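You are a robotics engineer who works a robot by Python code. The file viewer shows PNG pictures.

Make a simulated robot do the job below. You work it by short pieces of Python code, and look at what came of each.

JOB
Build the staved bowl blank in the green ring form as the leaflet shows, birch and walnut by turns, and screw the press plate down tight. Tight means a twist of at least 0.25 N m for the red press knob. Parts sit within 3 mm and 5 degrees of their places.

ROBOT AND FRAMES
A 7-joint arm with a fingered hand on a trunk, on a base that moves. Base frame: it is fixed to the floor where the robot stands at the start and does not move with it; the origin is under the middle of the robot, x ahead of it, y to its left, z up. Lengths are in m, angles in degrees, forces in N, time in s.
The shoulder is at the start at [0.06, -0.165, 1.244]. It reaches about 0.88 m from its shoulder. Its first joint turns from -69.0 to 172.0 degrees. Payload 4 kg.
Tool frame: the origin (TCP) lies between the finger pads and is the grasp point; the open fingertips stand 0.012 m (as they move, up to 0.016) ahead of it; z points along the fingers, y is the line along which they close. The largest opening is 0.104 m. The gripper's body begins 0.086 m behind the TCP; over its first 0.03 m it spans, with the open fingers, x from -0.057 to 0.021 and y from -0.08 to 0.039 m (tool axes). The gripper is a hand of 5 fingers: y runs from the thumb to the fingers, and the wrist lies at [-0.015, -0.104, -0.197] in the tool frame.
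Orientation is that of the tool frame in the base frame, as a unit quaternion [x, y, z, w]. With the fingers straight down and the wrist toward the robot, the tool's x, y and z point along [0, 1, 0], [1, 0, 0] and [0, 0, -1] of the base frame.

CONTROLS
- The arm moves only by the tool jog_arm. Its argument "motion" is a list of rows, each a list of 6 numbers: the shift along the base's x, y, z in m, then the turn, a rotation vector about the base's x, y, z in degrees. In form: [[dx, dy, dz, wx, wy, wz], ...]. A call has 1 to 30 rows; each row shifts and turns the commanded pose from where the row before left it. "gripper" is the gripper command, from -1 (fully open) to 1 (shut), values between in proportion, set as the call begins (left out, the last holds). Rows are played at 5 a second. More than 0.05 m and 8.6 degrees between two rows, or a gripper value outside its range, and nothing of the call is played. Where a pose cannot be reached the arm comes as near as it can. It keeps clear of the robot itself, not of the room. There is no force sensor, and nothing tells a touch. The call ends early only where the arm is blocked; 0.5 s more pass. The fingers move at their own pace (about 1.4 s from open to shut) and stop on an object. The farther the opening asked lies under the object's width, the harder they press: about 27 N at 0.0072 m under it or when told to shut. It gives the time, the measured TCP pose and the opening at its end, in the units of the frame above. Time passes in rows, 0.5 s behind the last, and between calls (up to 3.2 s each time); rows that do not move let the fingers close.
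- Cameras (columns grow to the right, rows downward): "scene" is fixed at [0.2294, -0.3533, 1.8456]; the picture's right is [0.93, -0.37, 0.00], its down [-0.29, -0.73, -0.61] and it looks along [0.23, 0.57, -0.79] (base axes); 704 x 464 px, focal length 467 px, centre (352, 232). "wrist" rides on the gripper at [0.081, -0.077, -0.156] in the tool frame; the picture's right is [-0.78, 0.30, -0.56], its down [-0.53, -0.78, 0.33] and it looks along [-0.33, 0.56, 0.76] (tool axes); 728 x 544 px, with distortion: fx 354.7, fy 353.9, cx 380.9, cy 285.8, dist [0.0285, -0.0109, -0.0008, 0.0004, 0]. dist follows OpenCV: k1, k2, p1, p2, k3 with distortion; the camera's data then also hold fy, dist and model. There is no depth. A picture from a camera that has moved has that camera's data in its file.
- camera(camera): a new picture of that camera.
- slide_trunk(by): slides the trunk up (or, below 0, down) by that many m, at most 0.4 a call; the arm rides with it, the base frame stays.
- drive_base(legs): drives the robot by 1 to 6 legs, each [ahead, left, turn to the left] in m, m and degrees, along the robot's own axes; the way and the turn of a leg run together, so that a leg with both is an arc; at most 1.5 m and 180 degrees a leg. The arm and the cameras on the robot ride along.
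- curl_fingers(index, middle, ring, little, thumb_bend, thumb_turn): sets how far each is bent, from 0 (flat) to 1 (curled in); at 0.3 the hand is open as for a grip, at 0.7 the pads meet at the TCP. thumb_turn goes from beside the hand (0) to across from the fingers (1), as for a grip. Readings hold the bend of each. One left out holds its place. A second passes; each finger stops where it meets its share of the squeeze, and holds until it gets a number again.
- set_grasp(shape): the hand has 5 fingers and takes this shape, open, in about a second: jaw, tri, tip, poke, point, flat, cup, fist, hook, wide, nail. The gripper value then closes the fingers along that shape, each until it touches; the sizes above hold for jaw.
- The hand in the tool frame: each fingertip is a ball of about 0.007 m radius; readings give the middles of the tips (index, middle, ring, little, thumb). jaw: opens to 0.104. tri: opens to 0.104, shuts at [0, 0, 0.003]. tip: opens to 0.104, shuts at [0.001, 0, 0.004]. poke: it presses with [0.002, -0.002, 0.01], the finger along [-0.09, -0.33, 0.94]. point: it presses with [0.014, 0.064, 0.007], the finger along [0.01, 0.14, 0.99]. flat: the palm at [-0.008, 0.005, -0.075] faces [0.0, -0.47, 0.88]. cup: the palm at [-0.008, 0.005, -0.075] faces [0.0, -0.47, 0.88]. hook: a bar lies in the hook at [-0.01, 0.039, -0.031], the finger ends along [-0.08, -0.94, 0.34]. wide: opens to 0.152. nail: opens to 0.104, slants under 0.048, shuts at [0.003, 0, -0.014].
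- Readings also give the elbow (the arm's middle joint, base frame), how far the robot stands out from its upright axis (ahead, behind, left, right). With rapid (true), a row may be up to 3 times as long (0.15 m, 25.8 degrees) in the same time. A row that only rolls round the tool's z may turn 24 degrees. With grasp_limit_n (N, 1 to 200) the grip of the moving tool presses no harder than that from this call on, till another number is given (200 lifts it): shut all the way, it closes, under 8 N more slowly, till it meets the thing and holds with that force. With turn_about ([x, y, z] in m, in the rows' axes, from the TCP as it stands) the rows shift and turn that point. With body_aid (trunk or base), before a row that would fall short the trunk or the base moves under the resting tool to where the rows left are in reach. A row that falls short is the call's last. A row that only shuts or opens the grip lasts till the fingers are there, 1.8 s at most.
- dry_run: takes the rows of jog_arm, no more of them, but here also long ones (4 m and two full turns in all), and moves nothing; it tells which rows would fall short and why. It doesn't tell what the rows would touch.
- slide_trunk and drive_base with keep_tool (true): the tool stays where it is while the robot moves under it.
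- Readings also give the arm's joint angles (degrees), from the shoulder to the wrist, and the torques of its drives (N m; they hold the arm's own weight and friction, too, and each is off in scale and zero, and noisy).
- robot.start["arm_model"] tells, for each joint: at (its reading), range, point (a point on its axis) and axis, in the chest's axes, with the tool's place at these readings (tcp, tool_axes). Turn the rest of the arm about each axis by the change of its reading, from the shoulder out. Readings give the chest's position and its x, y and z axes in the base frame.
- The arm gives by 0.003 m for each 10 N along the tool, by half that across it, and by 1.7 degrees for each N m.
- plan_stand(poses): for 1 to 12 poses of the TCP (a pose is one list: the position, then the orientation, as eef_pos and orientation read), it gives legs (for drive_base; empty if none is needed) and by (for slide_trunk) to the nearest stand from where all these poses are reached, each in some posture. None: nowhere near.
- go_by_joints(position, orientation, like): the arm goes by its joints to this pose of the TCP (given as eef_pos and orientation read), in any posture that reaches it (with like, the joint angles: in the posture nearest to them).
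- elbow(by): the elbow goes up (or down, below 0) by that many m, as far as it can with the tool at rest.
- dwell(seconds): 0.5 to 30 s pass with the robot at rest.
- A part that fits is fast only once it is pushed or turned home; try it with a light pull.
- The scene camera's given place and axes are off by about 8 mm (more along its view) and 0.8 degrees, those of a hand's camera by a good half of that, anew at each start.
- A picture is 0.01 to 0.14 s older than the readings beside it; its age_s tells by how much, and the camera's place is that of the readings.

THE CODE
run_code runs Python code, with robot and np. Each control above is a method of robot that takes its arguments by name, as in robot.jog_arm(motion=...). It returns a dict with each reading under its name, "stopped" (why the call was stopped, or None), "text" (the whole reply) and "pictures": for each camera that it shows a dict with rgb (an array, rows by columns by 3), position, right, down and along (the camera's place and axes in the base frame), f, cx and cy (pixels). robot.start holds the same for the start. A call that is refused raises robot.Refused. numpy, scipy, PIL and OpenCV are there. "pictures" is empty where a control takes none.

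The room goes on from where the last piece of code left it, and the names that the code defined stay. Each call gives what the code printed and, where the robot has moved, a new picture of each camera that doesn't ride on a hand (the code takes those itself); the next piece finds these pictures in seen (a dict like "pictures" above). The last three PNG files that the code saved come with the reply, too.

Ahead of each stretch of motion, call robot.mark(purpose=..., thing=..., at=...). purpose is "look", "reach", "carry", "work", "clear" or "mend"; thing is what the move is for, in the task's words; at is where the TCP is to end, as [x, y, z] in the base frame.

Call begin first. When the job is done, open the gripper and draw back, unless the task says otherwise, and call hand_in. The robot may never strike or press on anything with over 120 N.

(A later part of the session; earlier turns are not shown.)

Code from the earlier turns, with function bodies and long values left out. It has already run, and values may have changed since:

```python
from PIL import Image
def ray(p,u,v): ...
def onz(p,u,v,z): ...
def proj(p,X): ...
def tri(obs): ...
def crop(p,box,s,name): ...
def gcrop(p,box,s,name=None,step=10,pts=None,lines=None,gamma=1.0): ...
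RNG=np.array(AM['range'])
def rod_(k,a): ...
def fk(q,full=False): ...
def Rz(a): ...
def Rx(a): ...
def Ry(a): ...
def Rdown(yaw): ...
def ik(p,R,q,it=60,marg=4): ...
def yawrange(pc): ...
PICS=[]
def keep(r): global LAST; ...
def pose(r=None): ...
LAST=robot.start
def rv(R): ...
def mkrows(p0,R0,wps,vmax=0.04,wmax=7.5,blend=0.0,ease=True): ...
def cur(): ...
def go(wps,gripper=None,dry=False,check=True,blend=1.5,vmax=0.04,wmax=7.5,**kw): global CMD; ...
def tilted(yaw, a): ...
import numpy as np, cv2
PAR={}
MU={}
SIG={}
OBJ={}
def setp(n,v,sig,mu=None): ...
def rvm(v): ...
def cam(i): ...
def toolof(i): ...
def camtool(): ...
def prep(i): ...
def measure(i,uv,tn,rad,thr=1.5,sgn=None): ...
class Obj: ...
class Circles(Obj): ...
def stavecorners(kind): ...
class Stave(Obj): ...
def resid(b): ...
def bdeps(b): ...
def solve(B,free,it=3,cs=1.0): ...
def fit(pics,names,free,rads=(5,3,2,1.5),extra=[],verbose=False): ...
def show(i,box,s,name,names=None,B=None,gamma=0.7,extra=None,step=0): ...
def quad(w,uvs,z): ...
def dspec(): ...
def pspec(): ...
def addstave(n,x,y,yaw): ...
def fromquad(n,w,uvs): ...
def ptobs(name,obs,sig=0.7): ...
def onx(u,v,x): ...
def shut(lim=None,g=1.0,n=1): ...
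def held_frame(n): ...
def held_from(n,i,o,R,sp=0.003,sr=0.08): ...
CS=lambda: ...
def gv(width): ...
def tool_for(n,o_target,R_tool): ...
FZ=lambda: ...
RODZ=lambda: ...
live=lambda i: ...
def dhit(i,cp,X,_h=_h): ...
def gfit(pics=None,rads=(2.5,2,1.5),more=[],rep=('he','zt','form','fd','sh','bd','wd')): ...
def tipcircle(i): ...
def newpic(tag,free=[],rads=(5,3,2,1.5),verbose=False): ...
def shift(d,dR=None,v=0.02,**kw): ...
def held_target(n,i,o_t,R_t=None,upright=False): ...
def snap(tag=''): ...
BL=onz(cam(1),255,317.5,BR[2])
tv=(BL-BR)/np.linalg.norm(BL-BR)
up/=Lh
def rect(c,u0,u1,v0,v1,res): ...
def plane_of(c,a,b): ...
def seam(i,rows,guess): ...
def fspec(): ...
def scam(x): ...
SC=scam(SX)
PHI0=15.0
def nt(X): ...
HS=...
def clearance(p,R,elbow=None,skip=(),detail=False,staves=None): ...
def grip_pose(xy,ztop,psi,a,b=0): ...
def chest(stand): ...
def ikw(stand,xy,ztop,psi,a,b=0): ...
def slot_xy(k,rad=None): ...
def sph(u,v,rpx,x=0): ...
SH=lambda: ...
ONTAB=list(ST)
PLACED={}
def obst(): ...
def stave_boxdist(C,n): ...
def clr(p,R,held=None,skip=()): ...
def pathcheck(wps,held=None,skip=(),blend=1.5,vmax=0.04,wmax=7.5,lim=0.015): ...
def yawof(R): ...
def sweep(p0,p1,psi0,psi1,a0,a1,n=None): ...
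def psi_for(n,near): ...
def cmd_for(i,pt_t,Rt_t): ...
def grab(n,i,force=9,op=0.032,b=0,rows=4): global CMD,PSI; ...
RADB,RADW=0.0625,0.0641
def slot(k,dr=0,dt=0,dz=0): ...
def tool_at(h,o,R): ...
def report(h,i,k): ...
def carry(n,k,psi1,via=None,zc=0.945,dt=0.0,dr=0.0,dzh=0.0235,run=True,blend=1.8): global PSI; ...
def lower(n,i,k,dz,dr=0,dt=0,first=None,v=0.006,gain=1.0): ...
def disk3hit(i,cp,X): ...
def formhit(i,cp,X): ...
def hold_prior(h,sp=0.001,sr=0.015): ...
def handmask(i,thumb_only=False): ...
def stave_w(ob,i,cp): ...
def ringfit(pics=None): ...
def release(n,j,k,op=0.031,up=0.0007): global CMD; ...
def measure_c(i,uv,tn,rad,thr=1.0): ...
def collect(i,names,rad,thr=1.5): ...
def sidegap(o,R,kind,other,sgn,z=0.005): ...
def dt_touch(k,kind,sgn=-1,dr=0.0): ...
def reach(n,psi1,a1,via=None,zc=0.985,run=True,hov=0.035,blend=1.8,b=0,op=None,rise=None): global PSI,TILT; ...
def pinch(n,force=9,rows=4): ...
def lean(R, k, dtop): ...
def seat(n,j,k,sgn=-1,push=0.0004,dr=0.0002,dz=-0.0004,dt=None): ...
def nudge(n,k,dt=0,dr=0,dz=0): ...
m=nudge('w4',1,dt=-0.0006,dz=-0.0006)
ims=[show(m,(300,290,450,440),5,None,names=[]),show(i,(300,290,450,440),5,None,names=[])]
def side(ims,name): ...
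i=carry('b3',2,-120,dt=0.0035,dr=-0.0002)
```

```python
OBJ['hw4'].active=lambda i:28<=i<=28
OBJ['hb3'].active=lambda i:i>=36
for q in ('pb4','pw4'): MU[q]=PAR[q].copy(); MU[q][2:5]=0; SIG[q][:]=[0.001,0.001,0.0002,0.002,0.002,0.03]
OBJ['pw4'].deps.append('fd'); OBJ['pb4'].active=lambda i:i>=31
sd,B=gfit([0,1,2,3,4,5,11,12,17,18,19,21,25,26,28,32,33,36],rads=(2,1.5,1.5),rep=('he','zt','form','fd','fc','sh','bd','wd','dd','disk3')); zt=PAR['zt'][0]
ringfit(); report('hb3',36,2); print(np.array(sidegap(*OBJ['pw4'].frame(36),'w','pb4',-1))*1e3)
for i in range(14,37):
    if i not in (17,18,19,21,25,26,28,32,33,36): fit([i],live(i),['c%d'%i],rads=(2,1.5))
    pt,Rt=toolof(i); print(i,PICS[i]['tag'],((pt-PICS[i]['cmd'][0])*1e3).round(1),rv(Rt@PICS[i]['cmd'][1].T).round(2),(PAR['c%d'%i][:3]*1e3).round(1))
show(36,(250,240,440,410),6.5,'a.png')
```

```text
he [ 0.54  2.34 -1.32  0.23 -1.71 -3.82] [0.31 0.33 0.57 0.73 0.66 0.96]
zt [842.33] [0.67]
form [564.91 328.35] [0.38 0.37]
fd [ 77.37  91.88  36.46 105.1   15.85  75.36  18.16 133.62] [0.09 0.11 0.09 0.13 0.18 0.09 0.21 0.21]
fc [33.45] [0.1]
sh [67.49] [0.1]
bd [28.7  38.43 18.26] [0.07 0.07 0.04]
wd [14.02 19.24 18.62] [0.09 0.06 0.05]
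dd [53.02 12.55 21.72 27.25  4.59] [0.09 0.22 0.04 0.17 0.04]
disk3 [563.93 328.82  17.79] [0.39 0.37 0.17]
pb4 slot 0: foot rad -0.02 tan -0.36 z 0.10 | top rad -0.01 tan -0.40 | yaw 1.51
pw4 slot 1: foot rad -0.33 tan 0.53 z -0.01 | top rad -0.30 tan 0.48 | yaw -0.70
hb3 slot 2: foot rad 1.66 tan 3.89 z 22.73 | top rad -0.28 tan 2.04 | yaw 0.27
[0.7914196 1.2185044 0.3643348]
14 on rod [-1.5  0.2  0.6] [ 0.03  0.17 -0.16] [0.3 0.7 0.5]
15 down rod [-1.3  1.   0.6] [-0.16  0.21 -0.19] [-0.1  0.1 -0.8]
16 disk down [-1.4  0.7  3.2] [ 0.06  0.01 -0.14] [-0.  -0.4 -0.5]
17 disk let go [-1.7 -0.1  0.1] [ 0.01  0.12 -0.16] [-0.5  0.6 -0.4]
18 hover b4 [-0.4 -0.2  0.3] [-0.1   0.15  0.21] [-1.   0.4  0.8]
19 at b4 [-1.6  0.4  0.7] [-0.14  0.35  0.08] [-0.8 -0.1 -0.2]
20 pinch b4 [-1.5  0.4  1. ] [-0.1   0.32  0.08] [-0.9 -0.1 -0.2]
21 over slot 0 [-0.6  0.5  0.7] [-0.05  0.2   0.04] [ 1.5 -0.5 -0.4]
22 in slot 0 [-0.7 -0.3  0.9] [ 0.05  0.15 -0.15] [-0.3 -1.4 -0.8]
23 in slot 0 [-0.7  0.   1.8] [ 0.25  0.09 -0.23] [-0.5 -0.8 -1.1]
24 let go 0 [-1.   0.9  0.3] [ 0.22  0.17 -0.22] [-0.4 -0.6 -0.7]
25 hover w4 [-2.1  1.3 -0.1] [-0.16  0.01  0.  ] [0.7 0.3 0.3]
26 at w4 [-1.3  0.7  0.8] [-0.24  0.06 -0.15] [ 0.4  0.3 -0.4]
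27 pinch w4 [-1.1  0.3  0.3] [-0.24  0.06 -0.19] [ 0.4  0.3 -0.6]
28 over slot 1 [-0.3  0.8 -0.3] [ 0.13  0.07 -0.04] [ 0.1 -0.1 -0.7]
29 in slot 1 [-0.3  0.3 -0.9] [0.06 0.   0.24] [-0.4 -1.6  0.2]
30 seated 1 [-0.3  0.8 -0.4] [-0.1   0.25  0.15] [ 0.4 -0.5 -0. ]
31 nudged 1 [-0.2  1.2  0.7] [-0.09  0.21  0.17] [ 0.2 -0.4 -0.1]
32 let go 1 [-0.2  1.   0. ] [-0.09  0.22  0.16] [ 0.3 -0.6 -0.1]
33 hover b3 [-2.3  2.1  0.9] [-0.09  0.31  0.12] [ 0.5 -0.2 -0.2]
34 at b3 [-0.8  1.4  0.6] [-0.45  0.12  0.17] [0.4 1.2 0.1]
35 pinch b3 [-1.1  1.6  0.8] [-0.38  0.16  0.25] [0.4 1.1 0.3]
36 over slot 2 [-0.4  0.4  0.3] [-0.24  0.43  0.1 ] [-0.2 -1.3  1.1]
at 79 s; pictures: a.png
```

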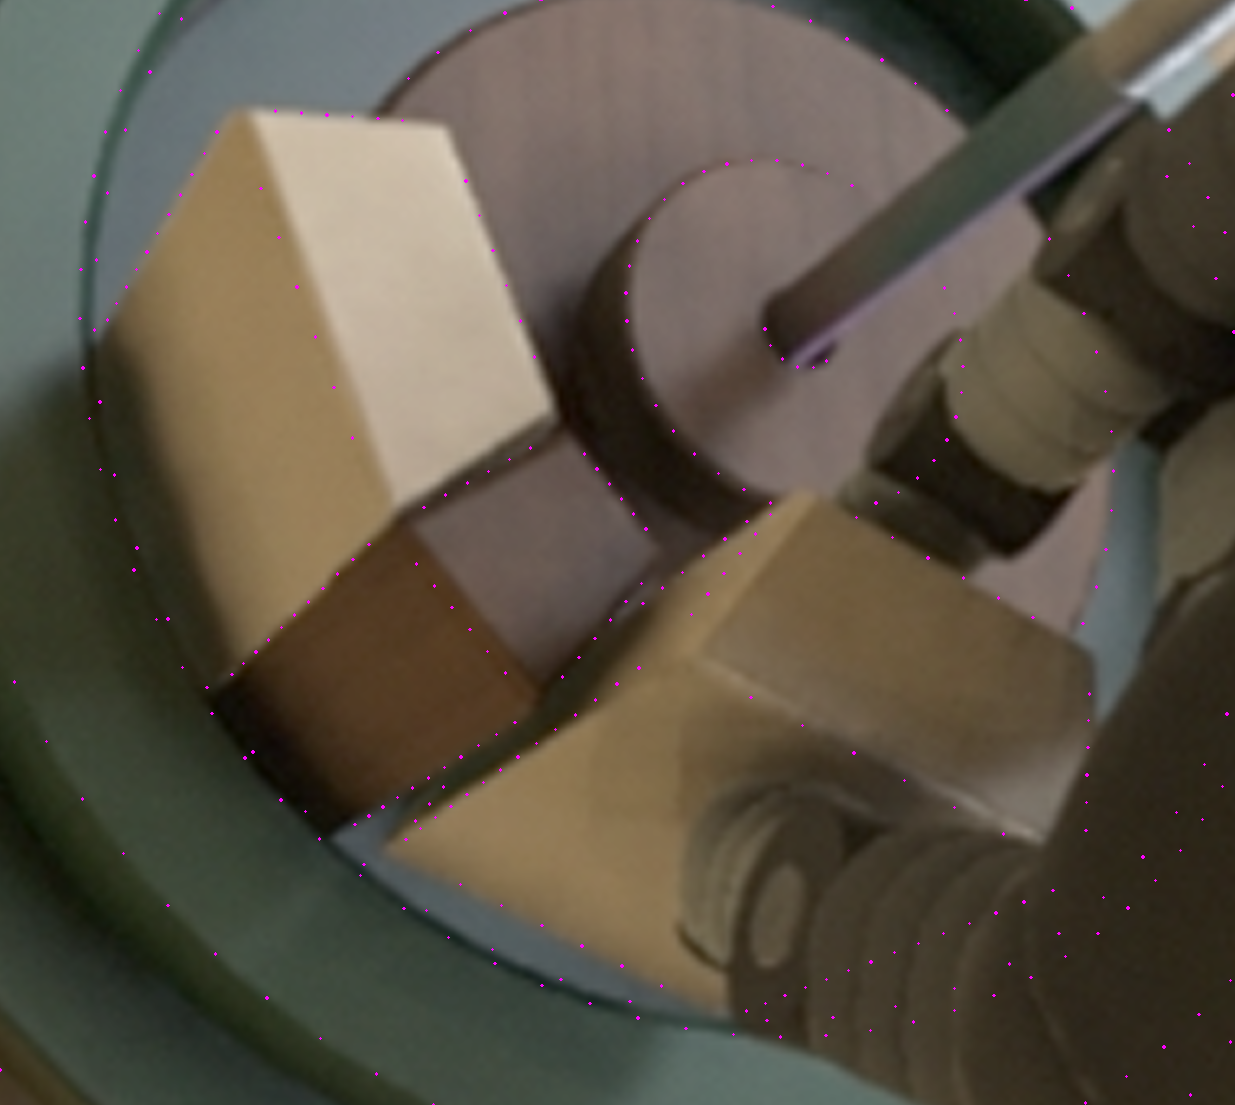

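```python
def slot(k,dr=0,dt=0,dz=0):
    rad=(RADB if k%2==0 else RADW); a=PHI0+22.5*k+np.degrees(dt/rad); R=Rz(a); return np.r_[PAR['form'],FZ()]+R@[rad+dr,0,dz],R
def seat(n,j,k,sgn=-1,push=0.0012,dr=0.0003,dz=-0.0006,dt=None):
    h='h'+n
    if dt is None: dt=dt_touch(k,n[0],sgn,dr)+sgn*push
    o,R=slot(k,dr,dt,0.0012); R=lean(R,k,-sgn*0.0008)
    p1,R1=held_target(h,j,o,R); p2,R2=held_target(h,j,o+[0,0,dz-0.0012],R)
    t0=LAST['joint torques'][0]
    r=go([(p1,R1,0.0015),(p2,R2,0.0015)],check=False,blend=1.0)
    hold_prior(h,0.001,0.02)
    near=[PLACED[q] for q in PLACED if min((q-k)%16,(k-q)%16)<=2]; loosen(near)
    m,sd,B=newpic('seated %d'%k,[h]+near,rads=(3,2,1.5,1.5)); report(h,m,k); o,R=OBJ[h].frame(m)
    for q,nn in PLACED.items():
        if nn in near: report(nn,m,q)
    print('aim dt %.2f'%(dt*1e3),'in hand change',((PAR[h]-MU[h])*1e3).round(1),'dtq %.1f'%(r['joint torques'][0]-t0),'gaps foot/top',[(np.array(sidegap(o,R,n[0],PLACED[(k+s)%16],s,z))*1e3).round(2) for s in (-1,1) if (k+s)%16 in PLACED for z in (0.005,0.06)])
    return m
def loosen(ns):
    for q in ns: MU[q]=PAR[q].copy(); MU[q][2:5]=0; SIG[q][:]=[0.0004,0.0008,0.0002,0.003,0.003,0.015]
hold_prior('hb3')
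j=lower('b3',36,2,0.0025,dt=0.002,dr=-0.0001,first=(0.021,0.003))
m=seat('b3',j,2)
side([show(j,(270,250,440,420),4.4,None,names=[]),show(m,(270,250,440,420),4.4,None)],'a.png')
```

```text
rows 5 at [0.5946 0.3829 0.9204] err mm [ 0.5  0.9 -0.3] deg [-0.02  0.45  0.11] w 0.0122 q [95.7, 15.4, -124.5, 73.3, -77.0, 98.7, 7.4]
pic 37 in slot 2 [0.5946 0.3829 0.9204]
hb3 slot 2: foot rad -0.70 tan 2.20 z 2.36 | top rad -0.77 tan 3.02 | yaw 2.30
in hand change [ 0.2  0.3 -0.  -3.1 12.3 -7.3] tq [20.48, -0.8, 5.55, -1.22, -0.15, 0.99, -0.05]
rows 5 at [0.5977 0.3823 0.9174] err mm [ 0.5  0.9 -0.3] deg [ 0.05  0.22 -0.02] w 0.0122 q [94.9, 14.9, -124.1, 70.9, -75.9, 99.2, 8.8]
pic 38 seated 2 [0.5977 0.3823 0.9174]
hb3 slot 2: foot rad 0.90 tan 0.13 z 0.11 | top rad 0.97 tan 1.88 | yaw -0.86
pb4 slot 0: foot rad -0.07 tan -0.44 z 0.01 | top rad -0.08 tan -0.47 | yaw 1.61
pw4 slot 1: foot rad -0.23 tan 0.18 z -0.02 | top rad -0.23 tan 0.18 | yaw -1.19
aim dt -0.83 in hand change [ 0.3  0.1  0.  -1.6 10.5  0.8] dtq -0.5 gaps foot/top [array([0.34, 0.35, 0.33]), array([1.73, 1.74, 1.72])]
at 82 s; pictures: scene, a.png
```

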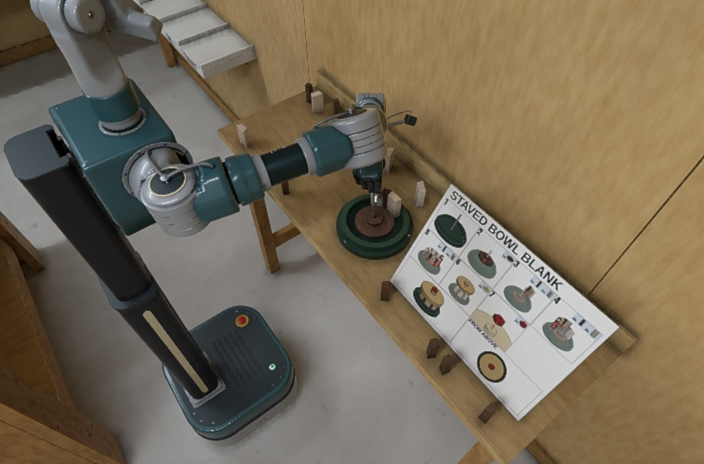

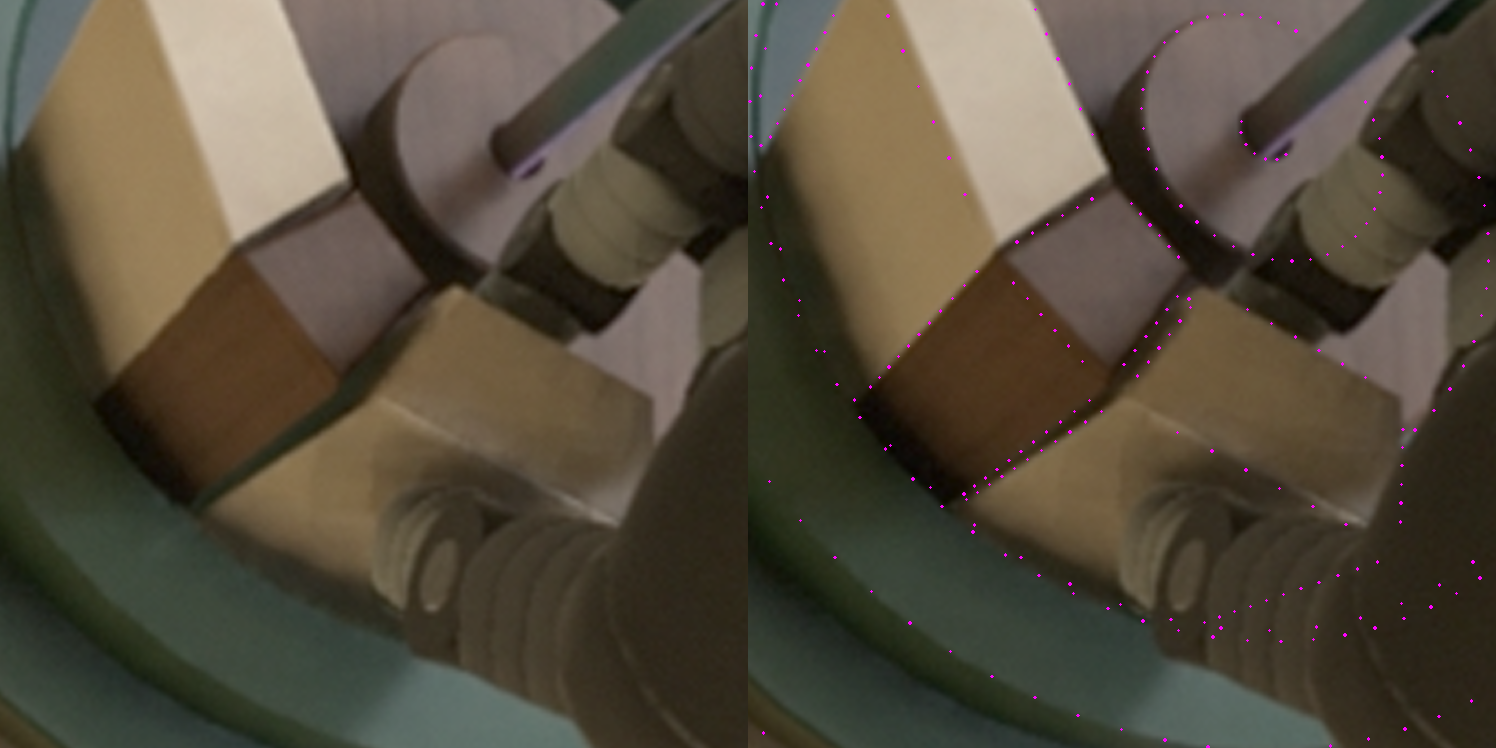

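```python
def nudge(n,k,dt=0,dr=0,dz=0):
    h='h'+n; t0=LAST['joint torques'][0]; r=shift(slot(k)[1]@[dr,dt,dz],v=0.0015,blend=1.0)
    near=[PLACED[q] for q in PLACED if min((q-k)%16,(k-q)%16)<=2]; loosen(near)
    hold_prior(h,0.001,0.02); m,sd,B=newpic('nudged %d'%k,[h]+near,rads=(3,2,1.5,1.5)); report(h,m,k); o,R=OBJ[h].frame(m)
    for q,nn in PLACED.items():
        if nn in near: report(nn,m,q)
    print('in hand change',((PAR[h]-MU[h])*1e3).round(1),'dtq %.1f'%(r['joint torques'][0]-t0),'gaps foot/top',[(np.array(sidegap(o,R,n[0],PLACED[(k+s)%16],s,z))*1e3).round(2) for s in (-1,1) if (k+s)%16 in PLACED for z in (0.005,0.06)])
    return m
m0=m
m=nudge('b3',2,dt=-0.0022,dr=-0.0002,dz=0.0002)
side([show(m0,(270,230,440,420),4.4,None,names=[]),show(m,(270,230,440,420),4.4,None,names=[])],'a.png')
```

```text
rows 3 at [0.5976 0.3814 0.9172] err mm [-1.4  1.3 -0.7] deg [-0.09  0.15  0.11] w 0.0122 q [94.9, 15.1, -124.2, 70.8, -76.1, 99.1, 8.5]
pic 39 nudged 2 [0.5976 0.3814 0.9172]
hb3 slot 2: foot rad 0.59 tan -1.40 z -0.64 | top rad 0.18 tan -0.55 | yaw -0.46
pb4 slot 0: foot rad 0.00 tan -1.03 z -0.00 | top rad 0.03 tan -1.09 | yaw 1.33
pw4 slot 1: foot rad -0.00 tan -0.58 z -0.01 | top rad 0.01 tan -0.58 | yaw -1.64
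in hand change [ -0.5  -0.4   0.    7.  -12.9  -5.4] dtq 0.8 gaps foot/top [array([-0.47, -0.6 , -0.33]), array([ 0.11, -0.02,  0.24])]
at 83 s; pictures: scene, a.png
```

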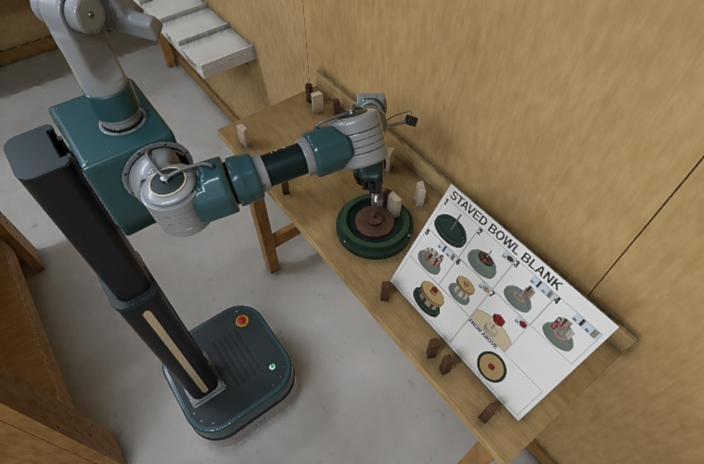

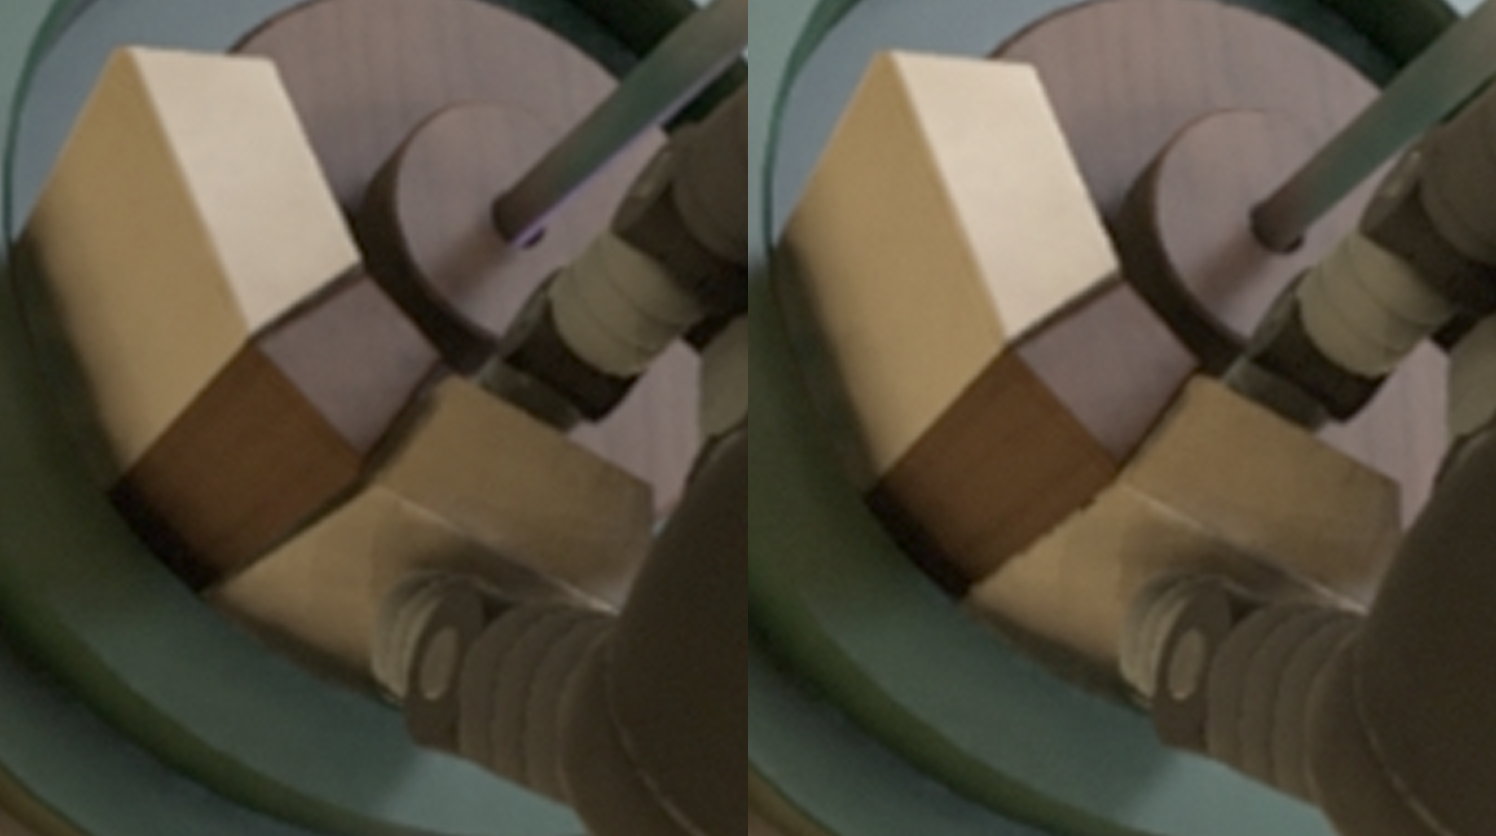

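```python
i=release('b3',m,2,up=0.0004)
show(i,(270,230,460,430),5,'a.png')
reach('w3',-184,0,run=False)
reach('w3',-184,-10,run=False)
```

```text
pic 40 let go 2 [0.5981 0.3811 0.9177]
pw4 slot 1: foot rad 0.29 tan -0.94 z -0.03 | top rad 0.34 tan -0.73 | yaw -2.47
pb3 slot 2: foot rad 1.34 tan -1.43 z -0.08 | top rad 1.46 tan -1.32 | yaw -1.98
w 0.0332
path 15 rows; reach True  {'rod': (np.float64(11.8), 0), 'pw4': (np.float64(10.9), 1), 'pb3': (np.float64(3.4), 1)}
path 16 rows; reach True  {'rod': (np.float64(11.8), 0), 'pw4': (np.float64(10.9), 1), 'pb3': (np.float64(3.4), 1)}
at 85 s; pictures: scene, a.png
```

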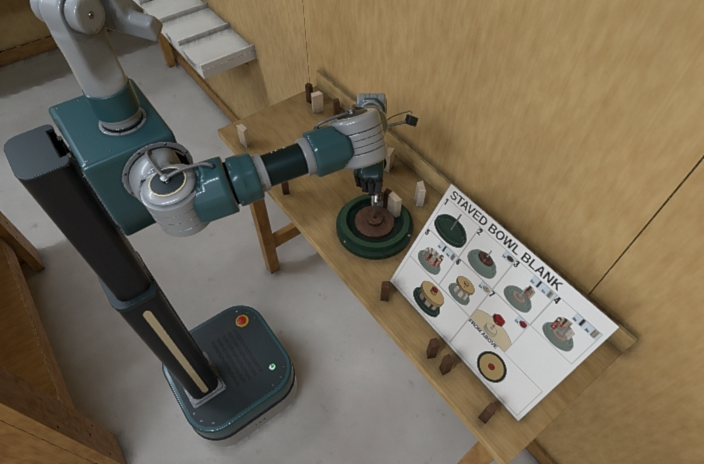

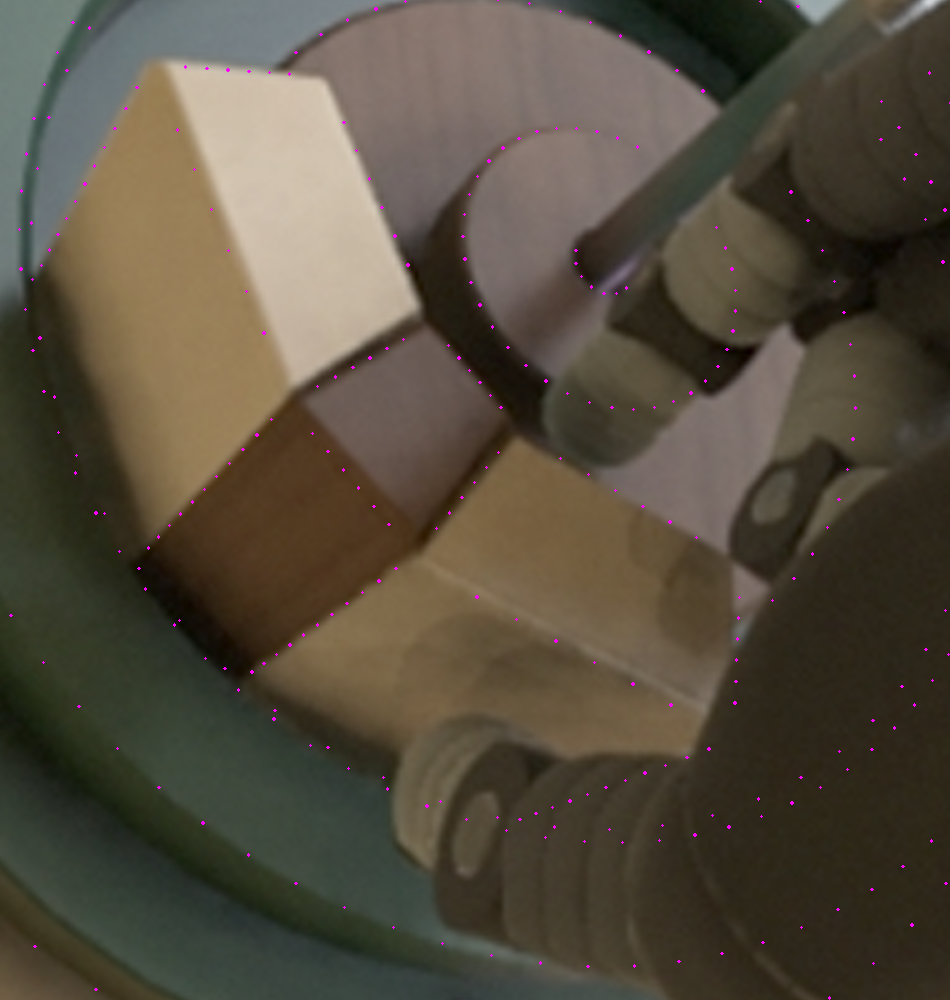

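```python
i=reach('w3',-184,0)
if i is not None:
    j=grab('w3',i); k=pinch('w3')
    a=show(k,(270,250,470,450),3.5,None)
    i=carry('w3',3,-97.5,via=[(0.50,0.47)],dt=dt_touch(3,'w')+0.0035,dr=0.0)
    if i is not None: side([a,show(i,(240,220,480,460),3.5,None)],'a.png')
```

```text
path 15 rows; reach True  {'rod': (np.float64(11.8), 0), 'pw4': (np.float64(10.9), 1), 'pb3': (np.float64(3.4), 1)}
rows 15 at [0.377  0.5413 0.9351] err mm [ 0.3  1.2 -0.3] deg [0.09 0.24 0.09] w 0.0332 q [94.7, 13.7, -115.3, 93.5, -45.9, 66.9, 79.6]
pic 41 hover w3 [0.377  0.5413 0.9351]
41 w3 70 / 73 med 0.08 | 
w3 moved [ 0.  -0.  -1.2]
rows 5 at [0.3766 0.5393 0.9   ] err mm [-1.3  1.3 -0.3] deg [0.07 0.51 0.12] w 0.0332 q [91.3, 13.2, -117.2, 91.8, -48.1, 64.1, 78.8]
pic 42 at w3 [0.3766 0.5393 0.9   ]
grip error mm (tool) [-0.  -1.1  0.7] [-0.0004, 0.0227, 0.0044] [0.001, -0.0238, 0.003]
t 91.8 w 0.0163 tips [0.0006, 0.015, 0.0038] [0.0006, -0.0143, 0.0028] bend [0.64, 0.98, 1.0, 1.0, 0.65, 1.0]
pic 43 pinch w3 [0.3771 0.539  0.8998]
43 hw3 63 / 65 med 0.21 | 
moved mm [-0.73  1.28  0.02] deg [-0.76 -2.12  1.13]
path 20 rows; reach True  {'pb3': (np.float64(11.0), 19), 'h-pb3': (np.float64(3.0), 18), 'h-ring': (np.float64(5.3), 19)}
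rows 20 at [0.5725 0.3944 0.9427] err mm [ 0.3  0.7 -0.6] deg [-0.09  0.38  0.37] w 0.0164 q [99.1, 15.8, -123.7, 81.2, -80.4, 100.2, -8.8]
pic 44 over slot 3 [0.5725 0.3944 0.9427]
44 form 170 / 175 med 0.22 | 44 b6 77 / 78 med 0.24 | 44 b7 78 / 78 med 0.31 | 44 w6 69 / 78 med 0.42 | 44 w7 55 / 65 med 0.29 | 44 w5 58 / 58 med 0.18 | 44 disk3 45 / 47 med 0.69 | 44 b8 13 / 14 med 0.15 | 44 w8 22 / 31 med 0.78 | 44 pb4 46 / 46 med 1.04 | 44 pw4 46 / 46 med 0.58 | 44 pb3 46 / 46 med 0.48 | 44 hw3 52 / 52 med 0.23 | 
hw3 slot 3: foot rad 0.49 tan 2.79 z 23.55 | top rad 0.39 tan 2.63 | yaw 2.50
in hand change [ -0.1  -0.1   0.    2.9   2.2 -12.8]
at 96 s; pictures: scene, a.png
```

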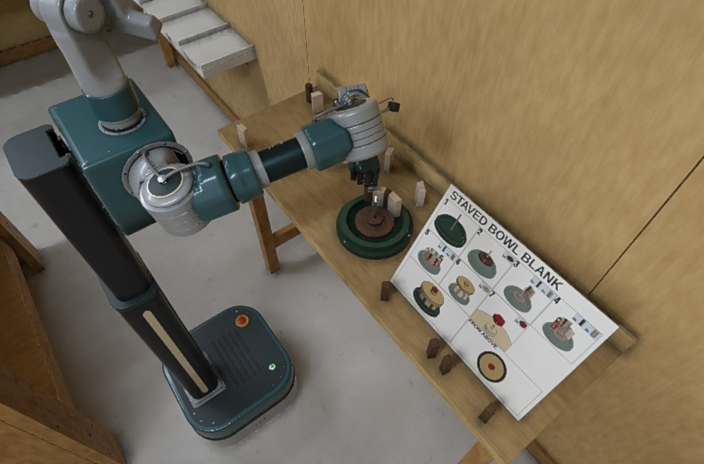

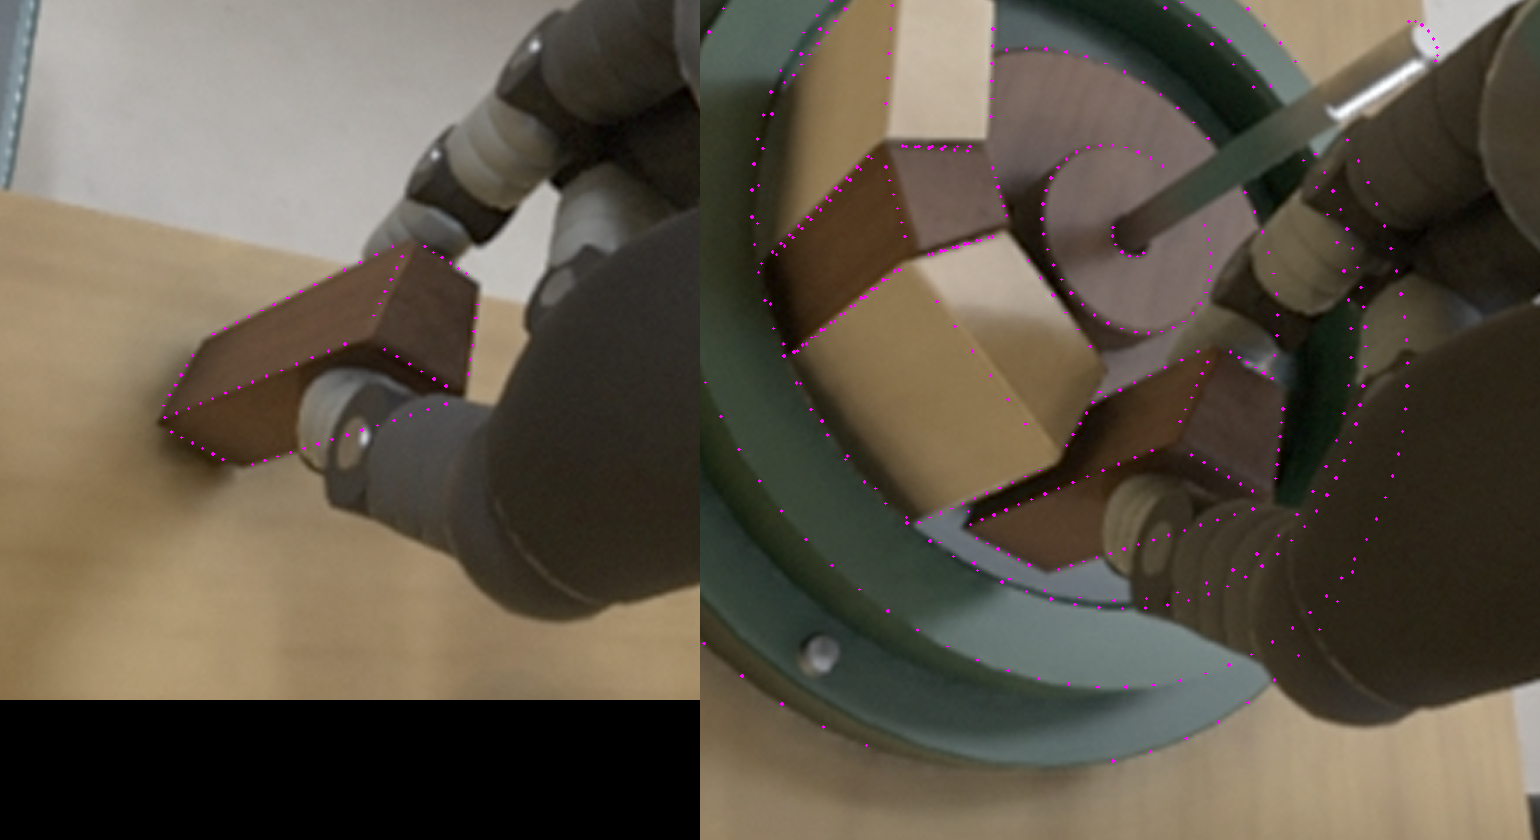

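```python
def ringupdate(i,h=None,rep=True):
    ns=list(PLACED.values()); loosen(ns); MU['disk3']=PAR['disk3'].copy(); SIG['disk3'][:]=[0.0005,0.0005,0.0001]
    sd,B=fit([i],live(i),ns+['disk3','c%d'%i]+([h] if h else []),rads=(3,2,1.5,1.5))
    if rep:
        print('ring (rad,tan,yaw):',' '.join('%d:(%.1f,%.1f,%.1f)'%(k,*(PAR[q][:2]*1e3),np.degrees(PAR[q][5]-PAR[q][1]/0.063)) for k,q in sorted(PLACED.items())),'disk',((PAR['disk3'][:2]-PAR['form'])*1e3).round(1))
def insert(n,i,k,sgn=-1,dr=0.0008,push=0.0014,gap=0.002):
    h='h'+n; ringupdate(i,h); report(h,i,k); hold_prior(h)
    t=dt_touch(k,n[0],sgn,dr)
    j=lower(n,i,k,0.0025,dt=t-sgn*gap,dr=0.0002,first=(0.021,t-sgn*(gap+0.001)))
    o,R=OBJ[h].frame(j)
    if o[2]-FZ()>0.0045 or np.abs(PAR[h]-MU[h])[3:].max()>0.04: print('NOT DOWN / moved in hand'); return j,False
    return seat(n,j,k,sgn,push=push,dr=dr),True
m,ok=insert('w3',i,3)
show(m,(240,200,460,440),5,'a.png',names=[])
```

```text
ring (rad,tan,yaw): 0:(0.3,-1.9,1.8) 1:(0.4,-1.4,-2.1) 2:(1.3,-1.8,-0.6) disk [-1.5  0.6]
hw3 slot 3: foot rad 0.41 tan 2.60 z 23.62 | top rad 0.26 tan 2.34 | yaw 2.49
rows 6 at [0.575  0.395  0.9207] err mm [ 0.   1.7 -1.5] deg [-0.22  0.08  0.12] w 0.0155 q [96.5, 14.8, -124.2, 78.4, -80.4, 99.3, -6.7]
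pic 45 in slot 3 [0.575  0.395  0.9207]
hw3 slot 3: foot rad 0.83 tan 0.91 z 2.78 | top rad 0.18 tan 0.87 | yaw -0.96
in hand change [-0.1 -0.3  0.  10.8 -6.5  7. ] tq [19.4, -0.66, 5.51, -1.32, -0.23, 0.92, -0.1]
rows 6 at [0.5794 0.3933 0.9185] err mm [ 0.3  0.1 -0.3] deg [-0.19  0.13  0.03] w 0.0164 q [95.7, 14.1, -124.3, 75.9, -79.8, 99.9, -5.9]
pic 46 seated 3 [0.5794 0.3933 0.9185]
hw3 slot 3: foot rad 1.09 tan -3.03 z 0.06 | top rad 0.27 tan -3.32 | yaw -2.45
pw4 slot 1: foot rad 0.99 tan -2.86 z -0.08 | top rad 1.10 tan -2.92 | yaw -4.07
pb3 slot 2: foot rad 1.83 tan -3.34 z -0.03 | top rad 1.85 tan -3.52 | yaw -2.98
aim dt -3.78 in hand change [ -1.1  -1.   -0.   12.8 -15.  -15.3] dtq 0.2 gaps foot/top [array([1.08, 1.06, 1.1 ]), array([0.87, 0.84, 0.89])]
at 99 s; pictures: scene, a.png
```

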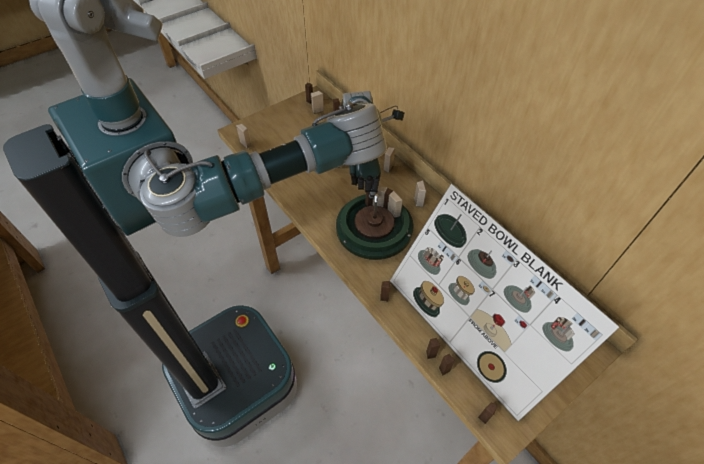

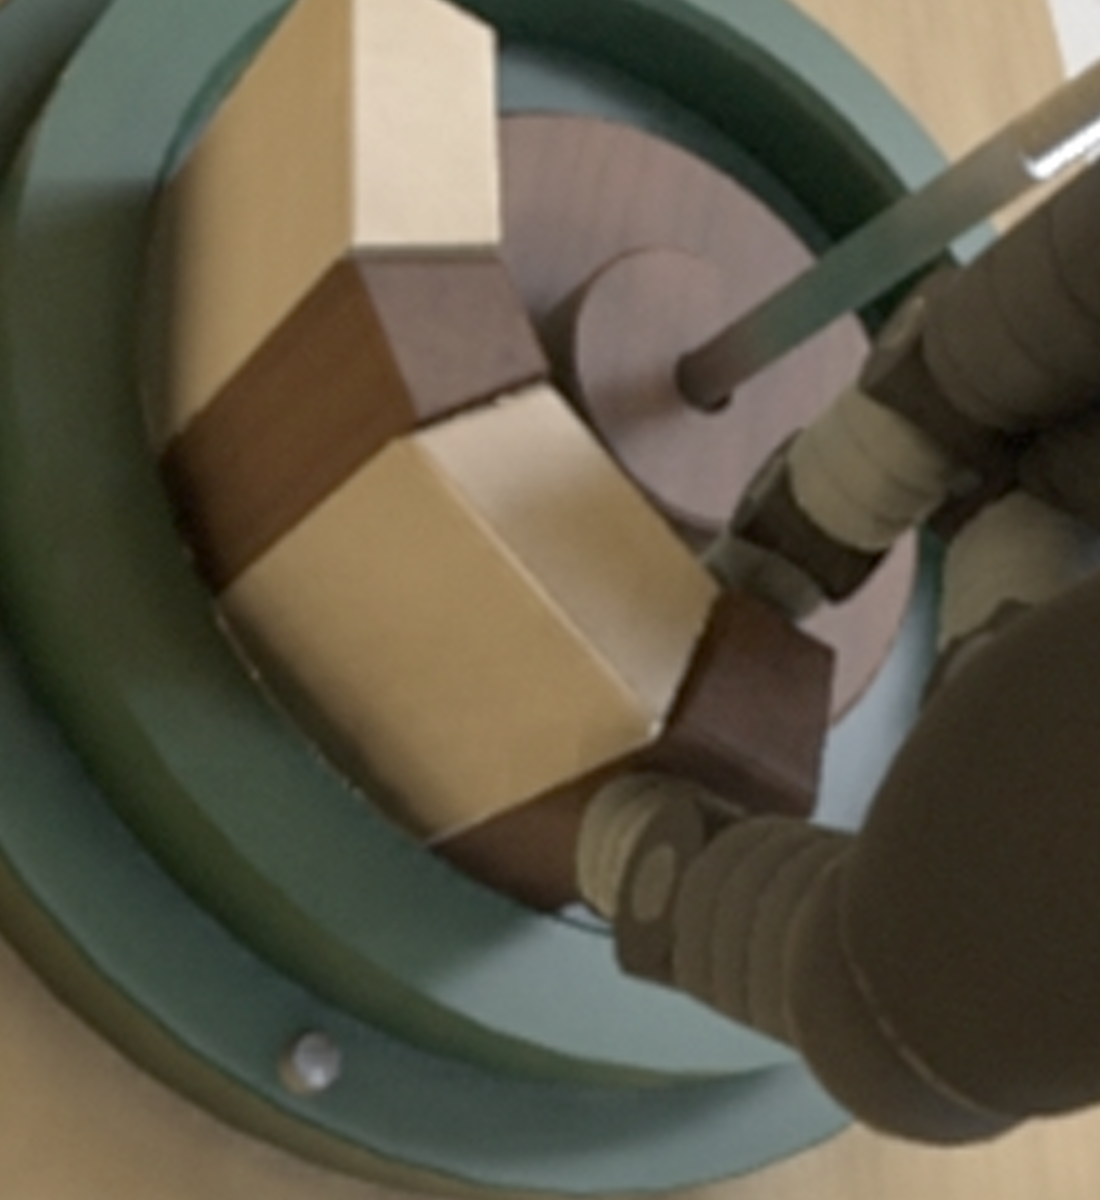

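```python
i=release('w3',m,3,up=0.0004); ringupdate(i)
HS[20,3]=0.058
def chest_now():
    return np.array(LAST['chest position']),np.array(LAST['chest axes']).T
def swivel_family(cp,cR,p,R,q0):
    """IK solutions along the self-motion"""
    pc,Rc=cR.T@(p-cp),cR.T@R; q,e=ik(pc,Rc,q0,60); out=[]
    if e>0.002: return out
    for sg in (1,-1):
        qq=q.copy(); prev=None
        for s in range(14):
            x,Rr,P,A=fk(qq,True); J=np.vstack([np.cross(A,x-P).T,A.T]); nvv=np.linalg.svd(J)[2][-1]
            if prev is None: nvv*=sg*np.sign(nvv[0]) 
            elif nvv@prev<0: nvv=-nvv
            prev=nvv; qq,e=ik(pc,Rc,qq+10*nvv,5)
            if e>0.002: break
            out.append((qq.copy(),cR@fk(qq,True)[2][3]+cp))
    out.append((q,cR@fk(q,True)[2][3]+cp)); return sorted(out,key=lambda z:z[1][2])
y8=psi_for('b8',-25); print(y8,nt(np.r_[PAR['b8'][:2],0]))
res=[]
for dpsi in (-8,-4,0):
  for a in (-12,-15,-18,-21,-24):
    for b in (0,-6,-12,6):
        p,R=grip_pose(PAR['b8'][:2],zt+SH(),y8+dpsi,a,b); d=clearance(p,R,detail=True,skip=['b8'],staves=ONTAB); res.append((round(min(d.values())*1e3,1),dpsi,a,b,{k:round(v*1e3) for k,v in d.items()}))
for z in sorted(res,key=lambda z:-z[0])[:6]: print(z)
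for z in res:
    if z[1]==0 and z[3]==0: print(z)
print(LAST['elbow'],LAST['chest position'])
```

```text
pic 47 let go 3 [0.5789 0.3934 0.9189]
pb3 slot 2: foot rad 1.75 tan -3.01 z 0.07 | top rad 1.67 tan -2.94 | yaw -3.47
pw3 slot 3: foot rad 1.25 tan -3.48 z -0.02 | top rad 1.19 tan -3.57 | yaw -1.79
w 0.032
ring (rad,tan,yaw): 0:(0.9,-2.6,0.7) 1:(1.1,-2.6,-1.6) 2:(1.6,-2.9,-1.5) 3:(1.2,-3.5,1.5) disk [-1.4  0.6]
-24.184403243205338 [[ 0.8111935  -0.05441026]]
(np.float64(13.3), -8, -18, -12, {'wall': 21, 'rail': 13, 'leaf': 18, 'rod': 113, 'stave': 61})
(np.float64(12.4), -8, -21, -12, {'wall': 19, 'rail': 12, 'leaf': 27, 'rod': 113, 'stave': 60})
(np.float64(11.7), -4, -21, -12, {'wall': 19, 'rail': 12, 'leaf': 19, 'rod': 109, 'stave': 61})
(np.float64(11.5), -8, -24, -12, {'wall': 15, 'rail': 12, 'leaf': 36, 'rod': 113, 'stave': 58})
(np.float64(10.9), -4, -24, -12, {'wall': 17, 'rail': 11, 'leaf': 28, 'rod': 108, 'stave': 60})
(np.float64(10.4), 0, -24, -12, {'wall': 17, 'rail': 10, 'leaf': 19, 'rod': 105, 'stave': 61})
(np.float64(-15.8), 0, -12, 0, {'wall': 16, 'rail': 8, 'leaf': -16, 'rod': 159, 'stave': 76})
(np.float64(-6.4), 0, -15, 0, {'wall': 14, 'rail': 8, 'leaf': -6, 'rod': 157, 'stave': 74})
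(np.float64(3.4), 0, -18, 0, {'wall': 11, 'rail': 7, 'leaf': 3, 'rod': 155, 'stave': 72})
(np.float64(6.4), 0, -21, 0, {'wall': 9, 'rail': 6, 'leaf': 13, 'rod': 153, 'stave': 70})
(np.float64(5.8), 0, -24, 0, {'wall': 6, 'rail': 6, 'leaf': 23, 'rod': 151, 'stave': 68})
[0.4745, 0.2523, 1.2666] [0.0392, 0.3753, 1.2462]
at 101 s; pictures: scene
```

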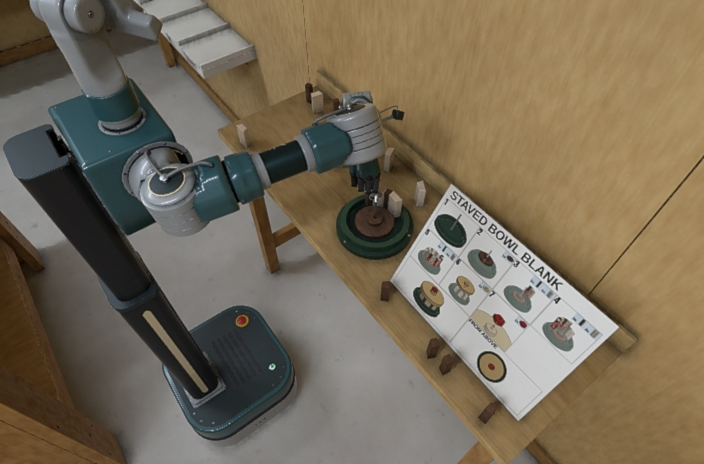

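```python
HS[21]=(.085,-.083,-.162,.023)
def foreclear(el,p,R):
    wr=HS[20,:3]@R.T+p; s=np.linspace(0.0,1,21)[:,None]; C=wr*(1-s)+el*s; r=np.where(s[:,0]<0.12,0.055,0.043)
    u=np.clip((C-BL)@(-tv),0,0.421); v=np.clip((C-BL)@up,0,0.302); return (np.linalg.norm(C-(BL-u[:,None]*tv+v[:,None]*up),axis=1)-r).min()-0.003
p,R=grip_pose(PAR['b8'][:2],zt+SH(),y8-7,-22,-8); print(clearance(p,R,detail=True,skip=['b8'],staves=ONTAB),nt(HS[20,:3]@R.T+p),(HS[20,:3]@R.T+p)[2])
for st in [(0.132,0.351,0,1.245),(0.132,0.351,0,1.36),(0.2,0.351,0,1.36),(0.22,0.45,0,1.36),(0.22,0.52,0,1.245),(0.22,0.52,0,1.36),(0.24,0.6,0,1.3)]:
    cp,cR=chest(st); fam=swivel_family(cp,cR,p,R,np.array([85,50,-100,70,-125,60,-110.]))
    print(st,[(round(el[2],2),round(foreclear(el,p,R)*1e3),int(q[6])) for q,el in fam[::2]],fam[0][0].round() if fam else '')
```

```text
{'wall': np.float64(0.01400740947044667), 'rail': np.float64(0.010453419940425533), 'leaf': np.float64(0.027049699356366013), 'rod': np.float64(0.12764698394071922), 'stave': np.float64(0.06202611430760872)} [[0.76000702 0.07691846]] 1.0735123627346677
(0.132, 0.351, 0, 1.245) [(np.float64(1.12), 0, -118), (np.float64(1.15), -1, -113), (np.float64(1.18), 0, -108), (np.float64(1.2), 1, -104), (np.float64(1.23), 5, -100), (np.float64(1.25), 8, -97)] [  63.   35.  -68.   54. -160.   79. -119.]
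(0.132, 0.351, 0, 1.36) [(np.float64(1.2), 10, -112), (np.float64(1.22), 10, -108), (np.float64(1.23), 10, -105), (np.float64(1.25), 11, -102), (np.float64(1.26), 12, -100)] [  60.   24.  -76.   30. -160.   62. -113.]
(0.2, 0.351, 0, 1.36) [(np.float64(1.21), -4, -102), (np.float64(1.23), -5, -97), (np.float64(1.26), -3, -91), (np.float64(1.28), 1, -86), (np.float64(1.31), 7, -80)] [  54.   40.  -78.   61. -160.   74. -103.]
(0.22, 0.45, 0, 1.36) [(np.float64(1.21), 9, -108), (np.float64(1.24), 9, -102), (np.float64(1.26), 9, -97), (np.float64(1.28), 10, -92), (np.float64(1.3), 12, -86)] [  52.   47.  -75.   57. -159.   63. -109.]
(0.22, 0.52, 0, 1.245) [(np.float64(1.12), 13, -128), (np.float64(1.15), 12, -123), (np.float64(1.17), 11, -118), (np.float64(1.2), 11, -113), (np.float64(1.22), 12, -109), (np.float64(1.24), 12, -104), (np.float64(1.26), 13, -101)] [  50.   56.  -53.   63. -159.   68. -128.]
(0.22, 0.52, 0, 1.36) [(np.float64(1.21), 15, -116), (np.float64(1.23), 15, -111), (np.float64(1.25), 15, -106), (np.float64(1.27), 16, -101), (np.float64(1.28), 17, -97)] [  52.   47.  -72.   44. -157.   52. -117.]
(0.24, 0.6, 0, 1.3) [(np.float64(1.16), 21, -134), (np.float64(1.18), 20, -129), (np.float64(1.2), 20, -124), (np.float64(1.22), 20, -120), (np.float64(1.24), 20, -115), (np.float64(1.25), 21, -111), (np.float64(1.26), 22, -109), (np.float64(1.26), 22, -109), (np.float64(1.26), 22, -109), (np.float64(1.26), 22, -109), (np.float64(1.26), 22, -109)] [  48.   53.  -51.   43. -158.   51. -135.]
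at 101 s; pictures: none, as the robot has not moved
```

```python
def ikbest(st,p,R,q0=None):
    cp,cR=chest(st); best=None
    ps=yawof(R)
    for s in ([q0] if q0 is not None else [])+[[85,50,-100,90,-125,60,-110.],[90,15,-115,80,-80,100,0],[95,14,-115,93,-46,67,80],[90,70,-100,110,-130,60,-70],[70,0,-90,70,-130,40,-140]]:
        q,e=ik(cR.T@(p-cp),cR.T@R,np.array(s,float),50)
        if e<0.002 and q[5]>0:
            mg=np.minimum(q-RNG[:,0],RNG[:,1]-q).min()
            if best is None or mg>best[1]: best=(q,mg)
    return best
tasks=[('b8',grip_pose(PAR['b8'][:2],zt+SH(),y8-7,-22,-8))]+[('%s %d %d'%(n,ps,a),grip_pose(PAR[n][:2],zt+SH(),ps,a)) for n,ps,a in [('b2',18,0),('w2',-5,5),('b1',-83,20),('b1',97,0),('w1',-57,10),('w1',-57,20),('w5',-202,0)]]
tasks+=[('k%d %d %d'%(k,ps,a),grip_pose(slot_xy(k),zt+0.085,ps,a,b)) for k,ps,a,b in [(4,-82,-22,-8),(5,-52.5,0,0),(6,-30,0,0),(7,-7.5,5,0),(8,-165,20,0),(8,15,0,0),(9,-142.5,10,0)]]
sts=[(0.22,0.56,0,1.245),(0.22,0.62,0,1.245),(0.22,0.62,0,1.18),(0.22,0.68,0,1.2)]
for nm,(p,R) in tasks:
    s='%-12s c%3.0f'%(nm,1e3*clearance(p,R,staves=[]))
    for st in sts:
        b_=ikbest(st,p,R); s+=' | '+('----                   ' if b_ is None else 'mg %2.0f j4 %3.0f j6 %3.0f j7 %4.0f'%(b_[1],b_[0][3],b_[0][5],b_[0][6]))
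    print(s)
print(nt(onz(SC,271,273,0)),nt(onz(SC,280,269,0)),nt(onz(SC,264,266,0)))
```

```text
b8           c 10 | mg 30 j4  55 j6  53 j7 -117 | mg 35 j4  37 j6  43 j7 -130 | mg 38 j4  46 j6  50 j7 -133 | ----                   
b2 18 0      c298 | mg 15 j4 129 j6  92 j7  -37 | mg  7 j4 137 j6  91 j7  -35 | ----                    | ----                   
w2 -5 5      c  5 | mg 32 j4  88 j6  71 j7  -68 | mg 29 j4  94 j6  69 j7  -71 | mg 36 j4  98 j6  73 j7  -74 | mg 31 j4 101 j6  70 j7  -78
b1 -83 20    c 37 | mg  6 j4  54 j6 102 j7   -3 | mg 16 j4  68 j6  99 j7    2 | mg 15 j4  73 j6 100 j7    1 | mg 18 j4  82 j6  97 j7    3
b1 97 0      c 33 | mg 33 j4  73 j6  34 j7  139 | mg 37 j4  78 j6  37 j7  135 | mg 34 j4  82 j6  40 j7  138 | mg 39 j4  84 j6  43 j7  133
w1 -57 10    c 39 | ----                    | mg 13 j4  65 j6  95 j7  -26 | mg 14 j4  70 j6  96 j7  -26 | mg 22 j4  80 j6  93 j7  -24
w1 -57 20    c 52 | mg  6 j4  60 j6  95 j7  -19 | mg 16 j4  74 j6  93 j7  -14 | mg 16 j4  79 j6  94 j7  -14 | mg 23 j4  88 j6  92 j7  -12
w5 -202 0    c 22 | mg 13 j4  63 j6 102 j7   14 | mg 10 j4  41 j6 105 j7   -1 | ----                    | ----                   
k4 -82 -22   c 19 | mg  9 j4 101 j6 106 j7  -39 | mg  8 j4  99 j6 107 j7  -48 | mg  4 j4 103 j6 111 j7  -50 | mg  6 j4  98 j6 109 j7  -59
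k5 -52 0     c 13 | mg 13 j4 131 j6  95 j7  -50 | mg 17 j4 127 j6  87 j7  -60 | mg 13 j4 131 j6  94 j7  -67 | mg 20 j4 124 j6  83 j7  -74
k6 -30 0     c 11 | mg  8 j4 136 j6  77 j7  -73 | mg 14 j4 130 j6  66 j7  -80 | mg 10 j4 134 j6  70 j7  -87 | mg 18 j4 126 j6  58 j7  -93
k7 -7 5      c 13 | mg 10 j4 134 j6  44 j7  -95 | mg 19 j4 125 j6  34 j7 -107 | mg 15 j4 129 j6  36 j7 -116 | mg 26 j4 118 j6  28 j7 -130
k8 -165 20   c 14 | mg 10 j4 103 j6 105 j7   44 | mg  9 j4  98 j6 106 j7   34 | ----                    | ----                   
k8 15 0      c 11 | mg 17 j4 127 j6  27 j7 -132 | mg 27 j4 117 j6  14 j7 -144 | mg 10 j4 121 j6  11 j7 -162 | ----                   
k9 -142 10   c 12 | mg 10 j4 107 j6 105 j7   16 | mg 10 j4 101 j6 105 j7    6 | ----                    | mg  6 j4  95 j6 109 j7   -7
[[0.49718122 0.73420482]] [[0.54226781 0.72800307]] [[0.49043253 0.78726879]]
at 101 s; pictures: none, as the robot has not moved
```

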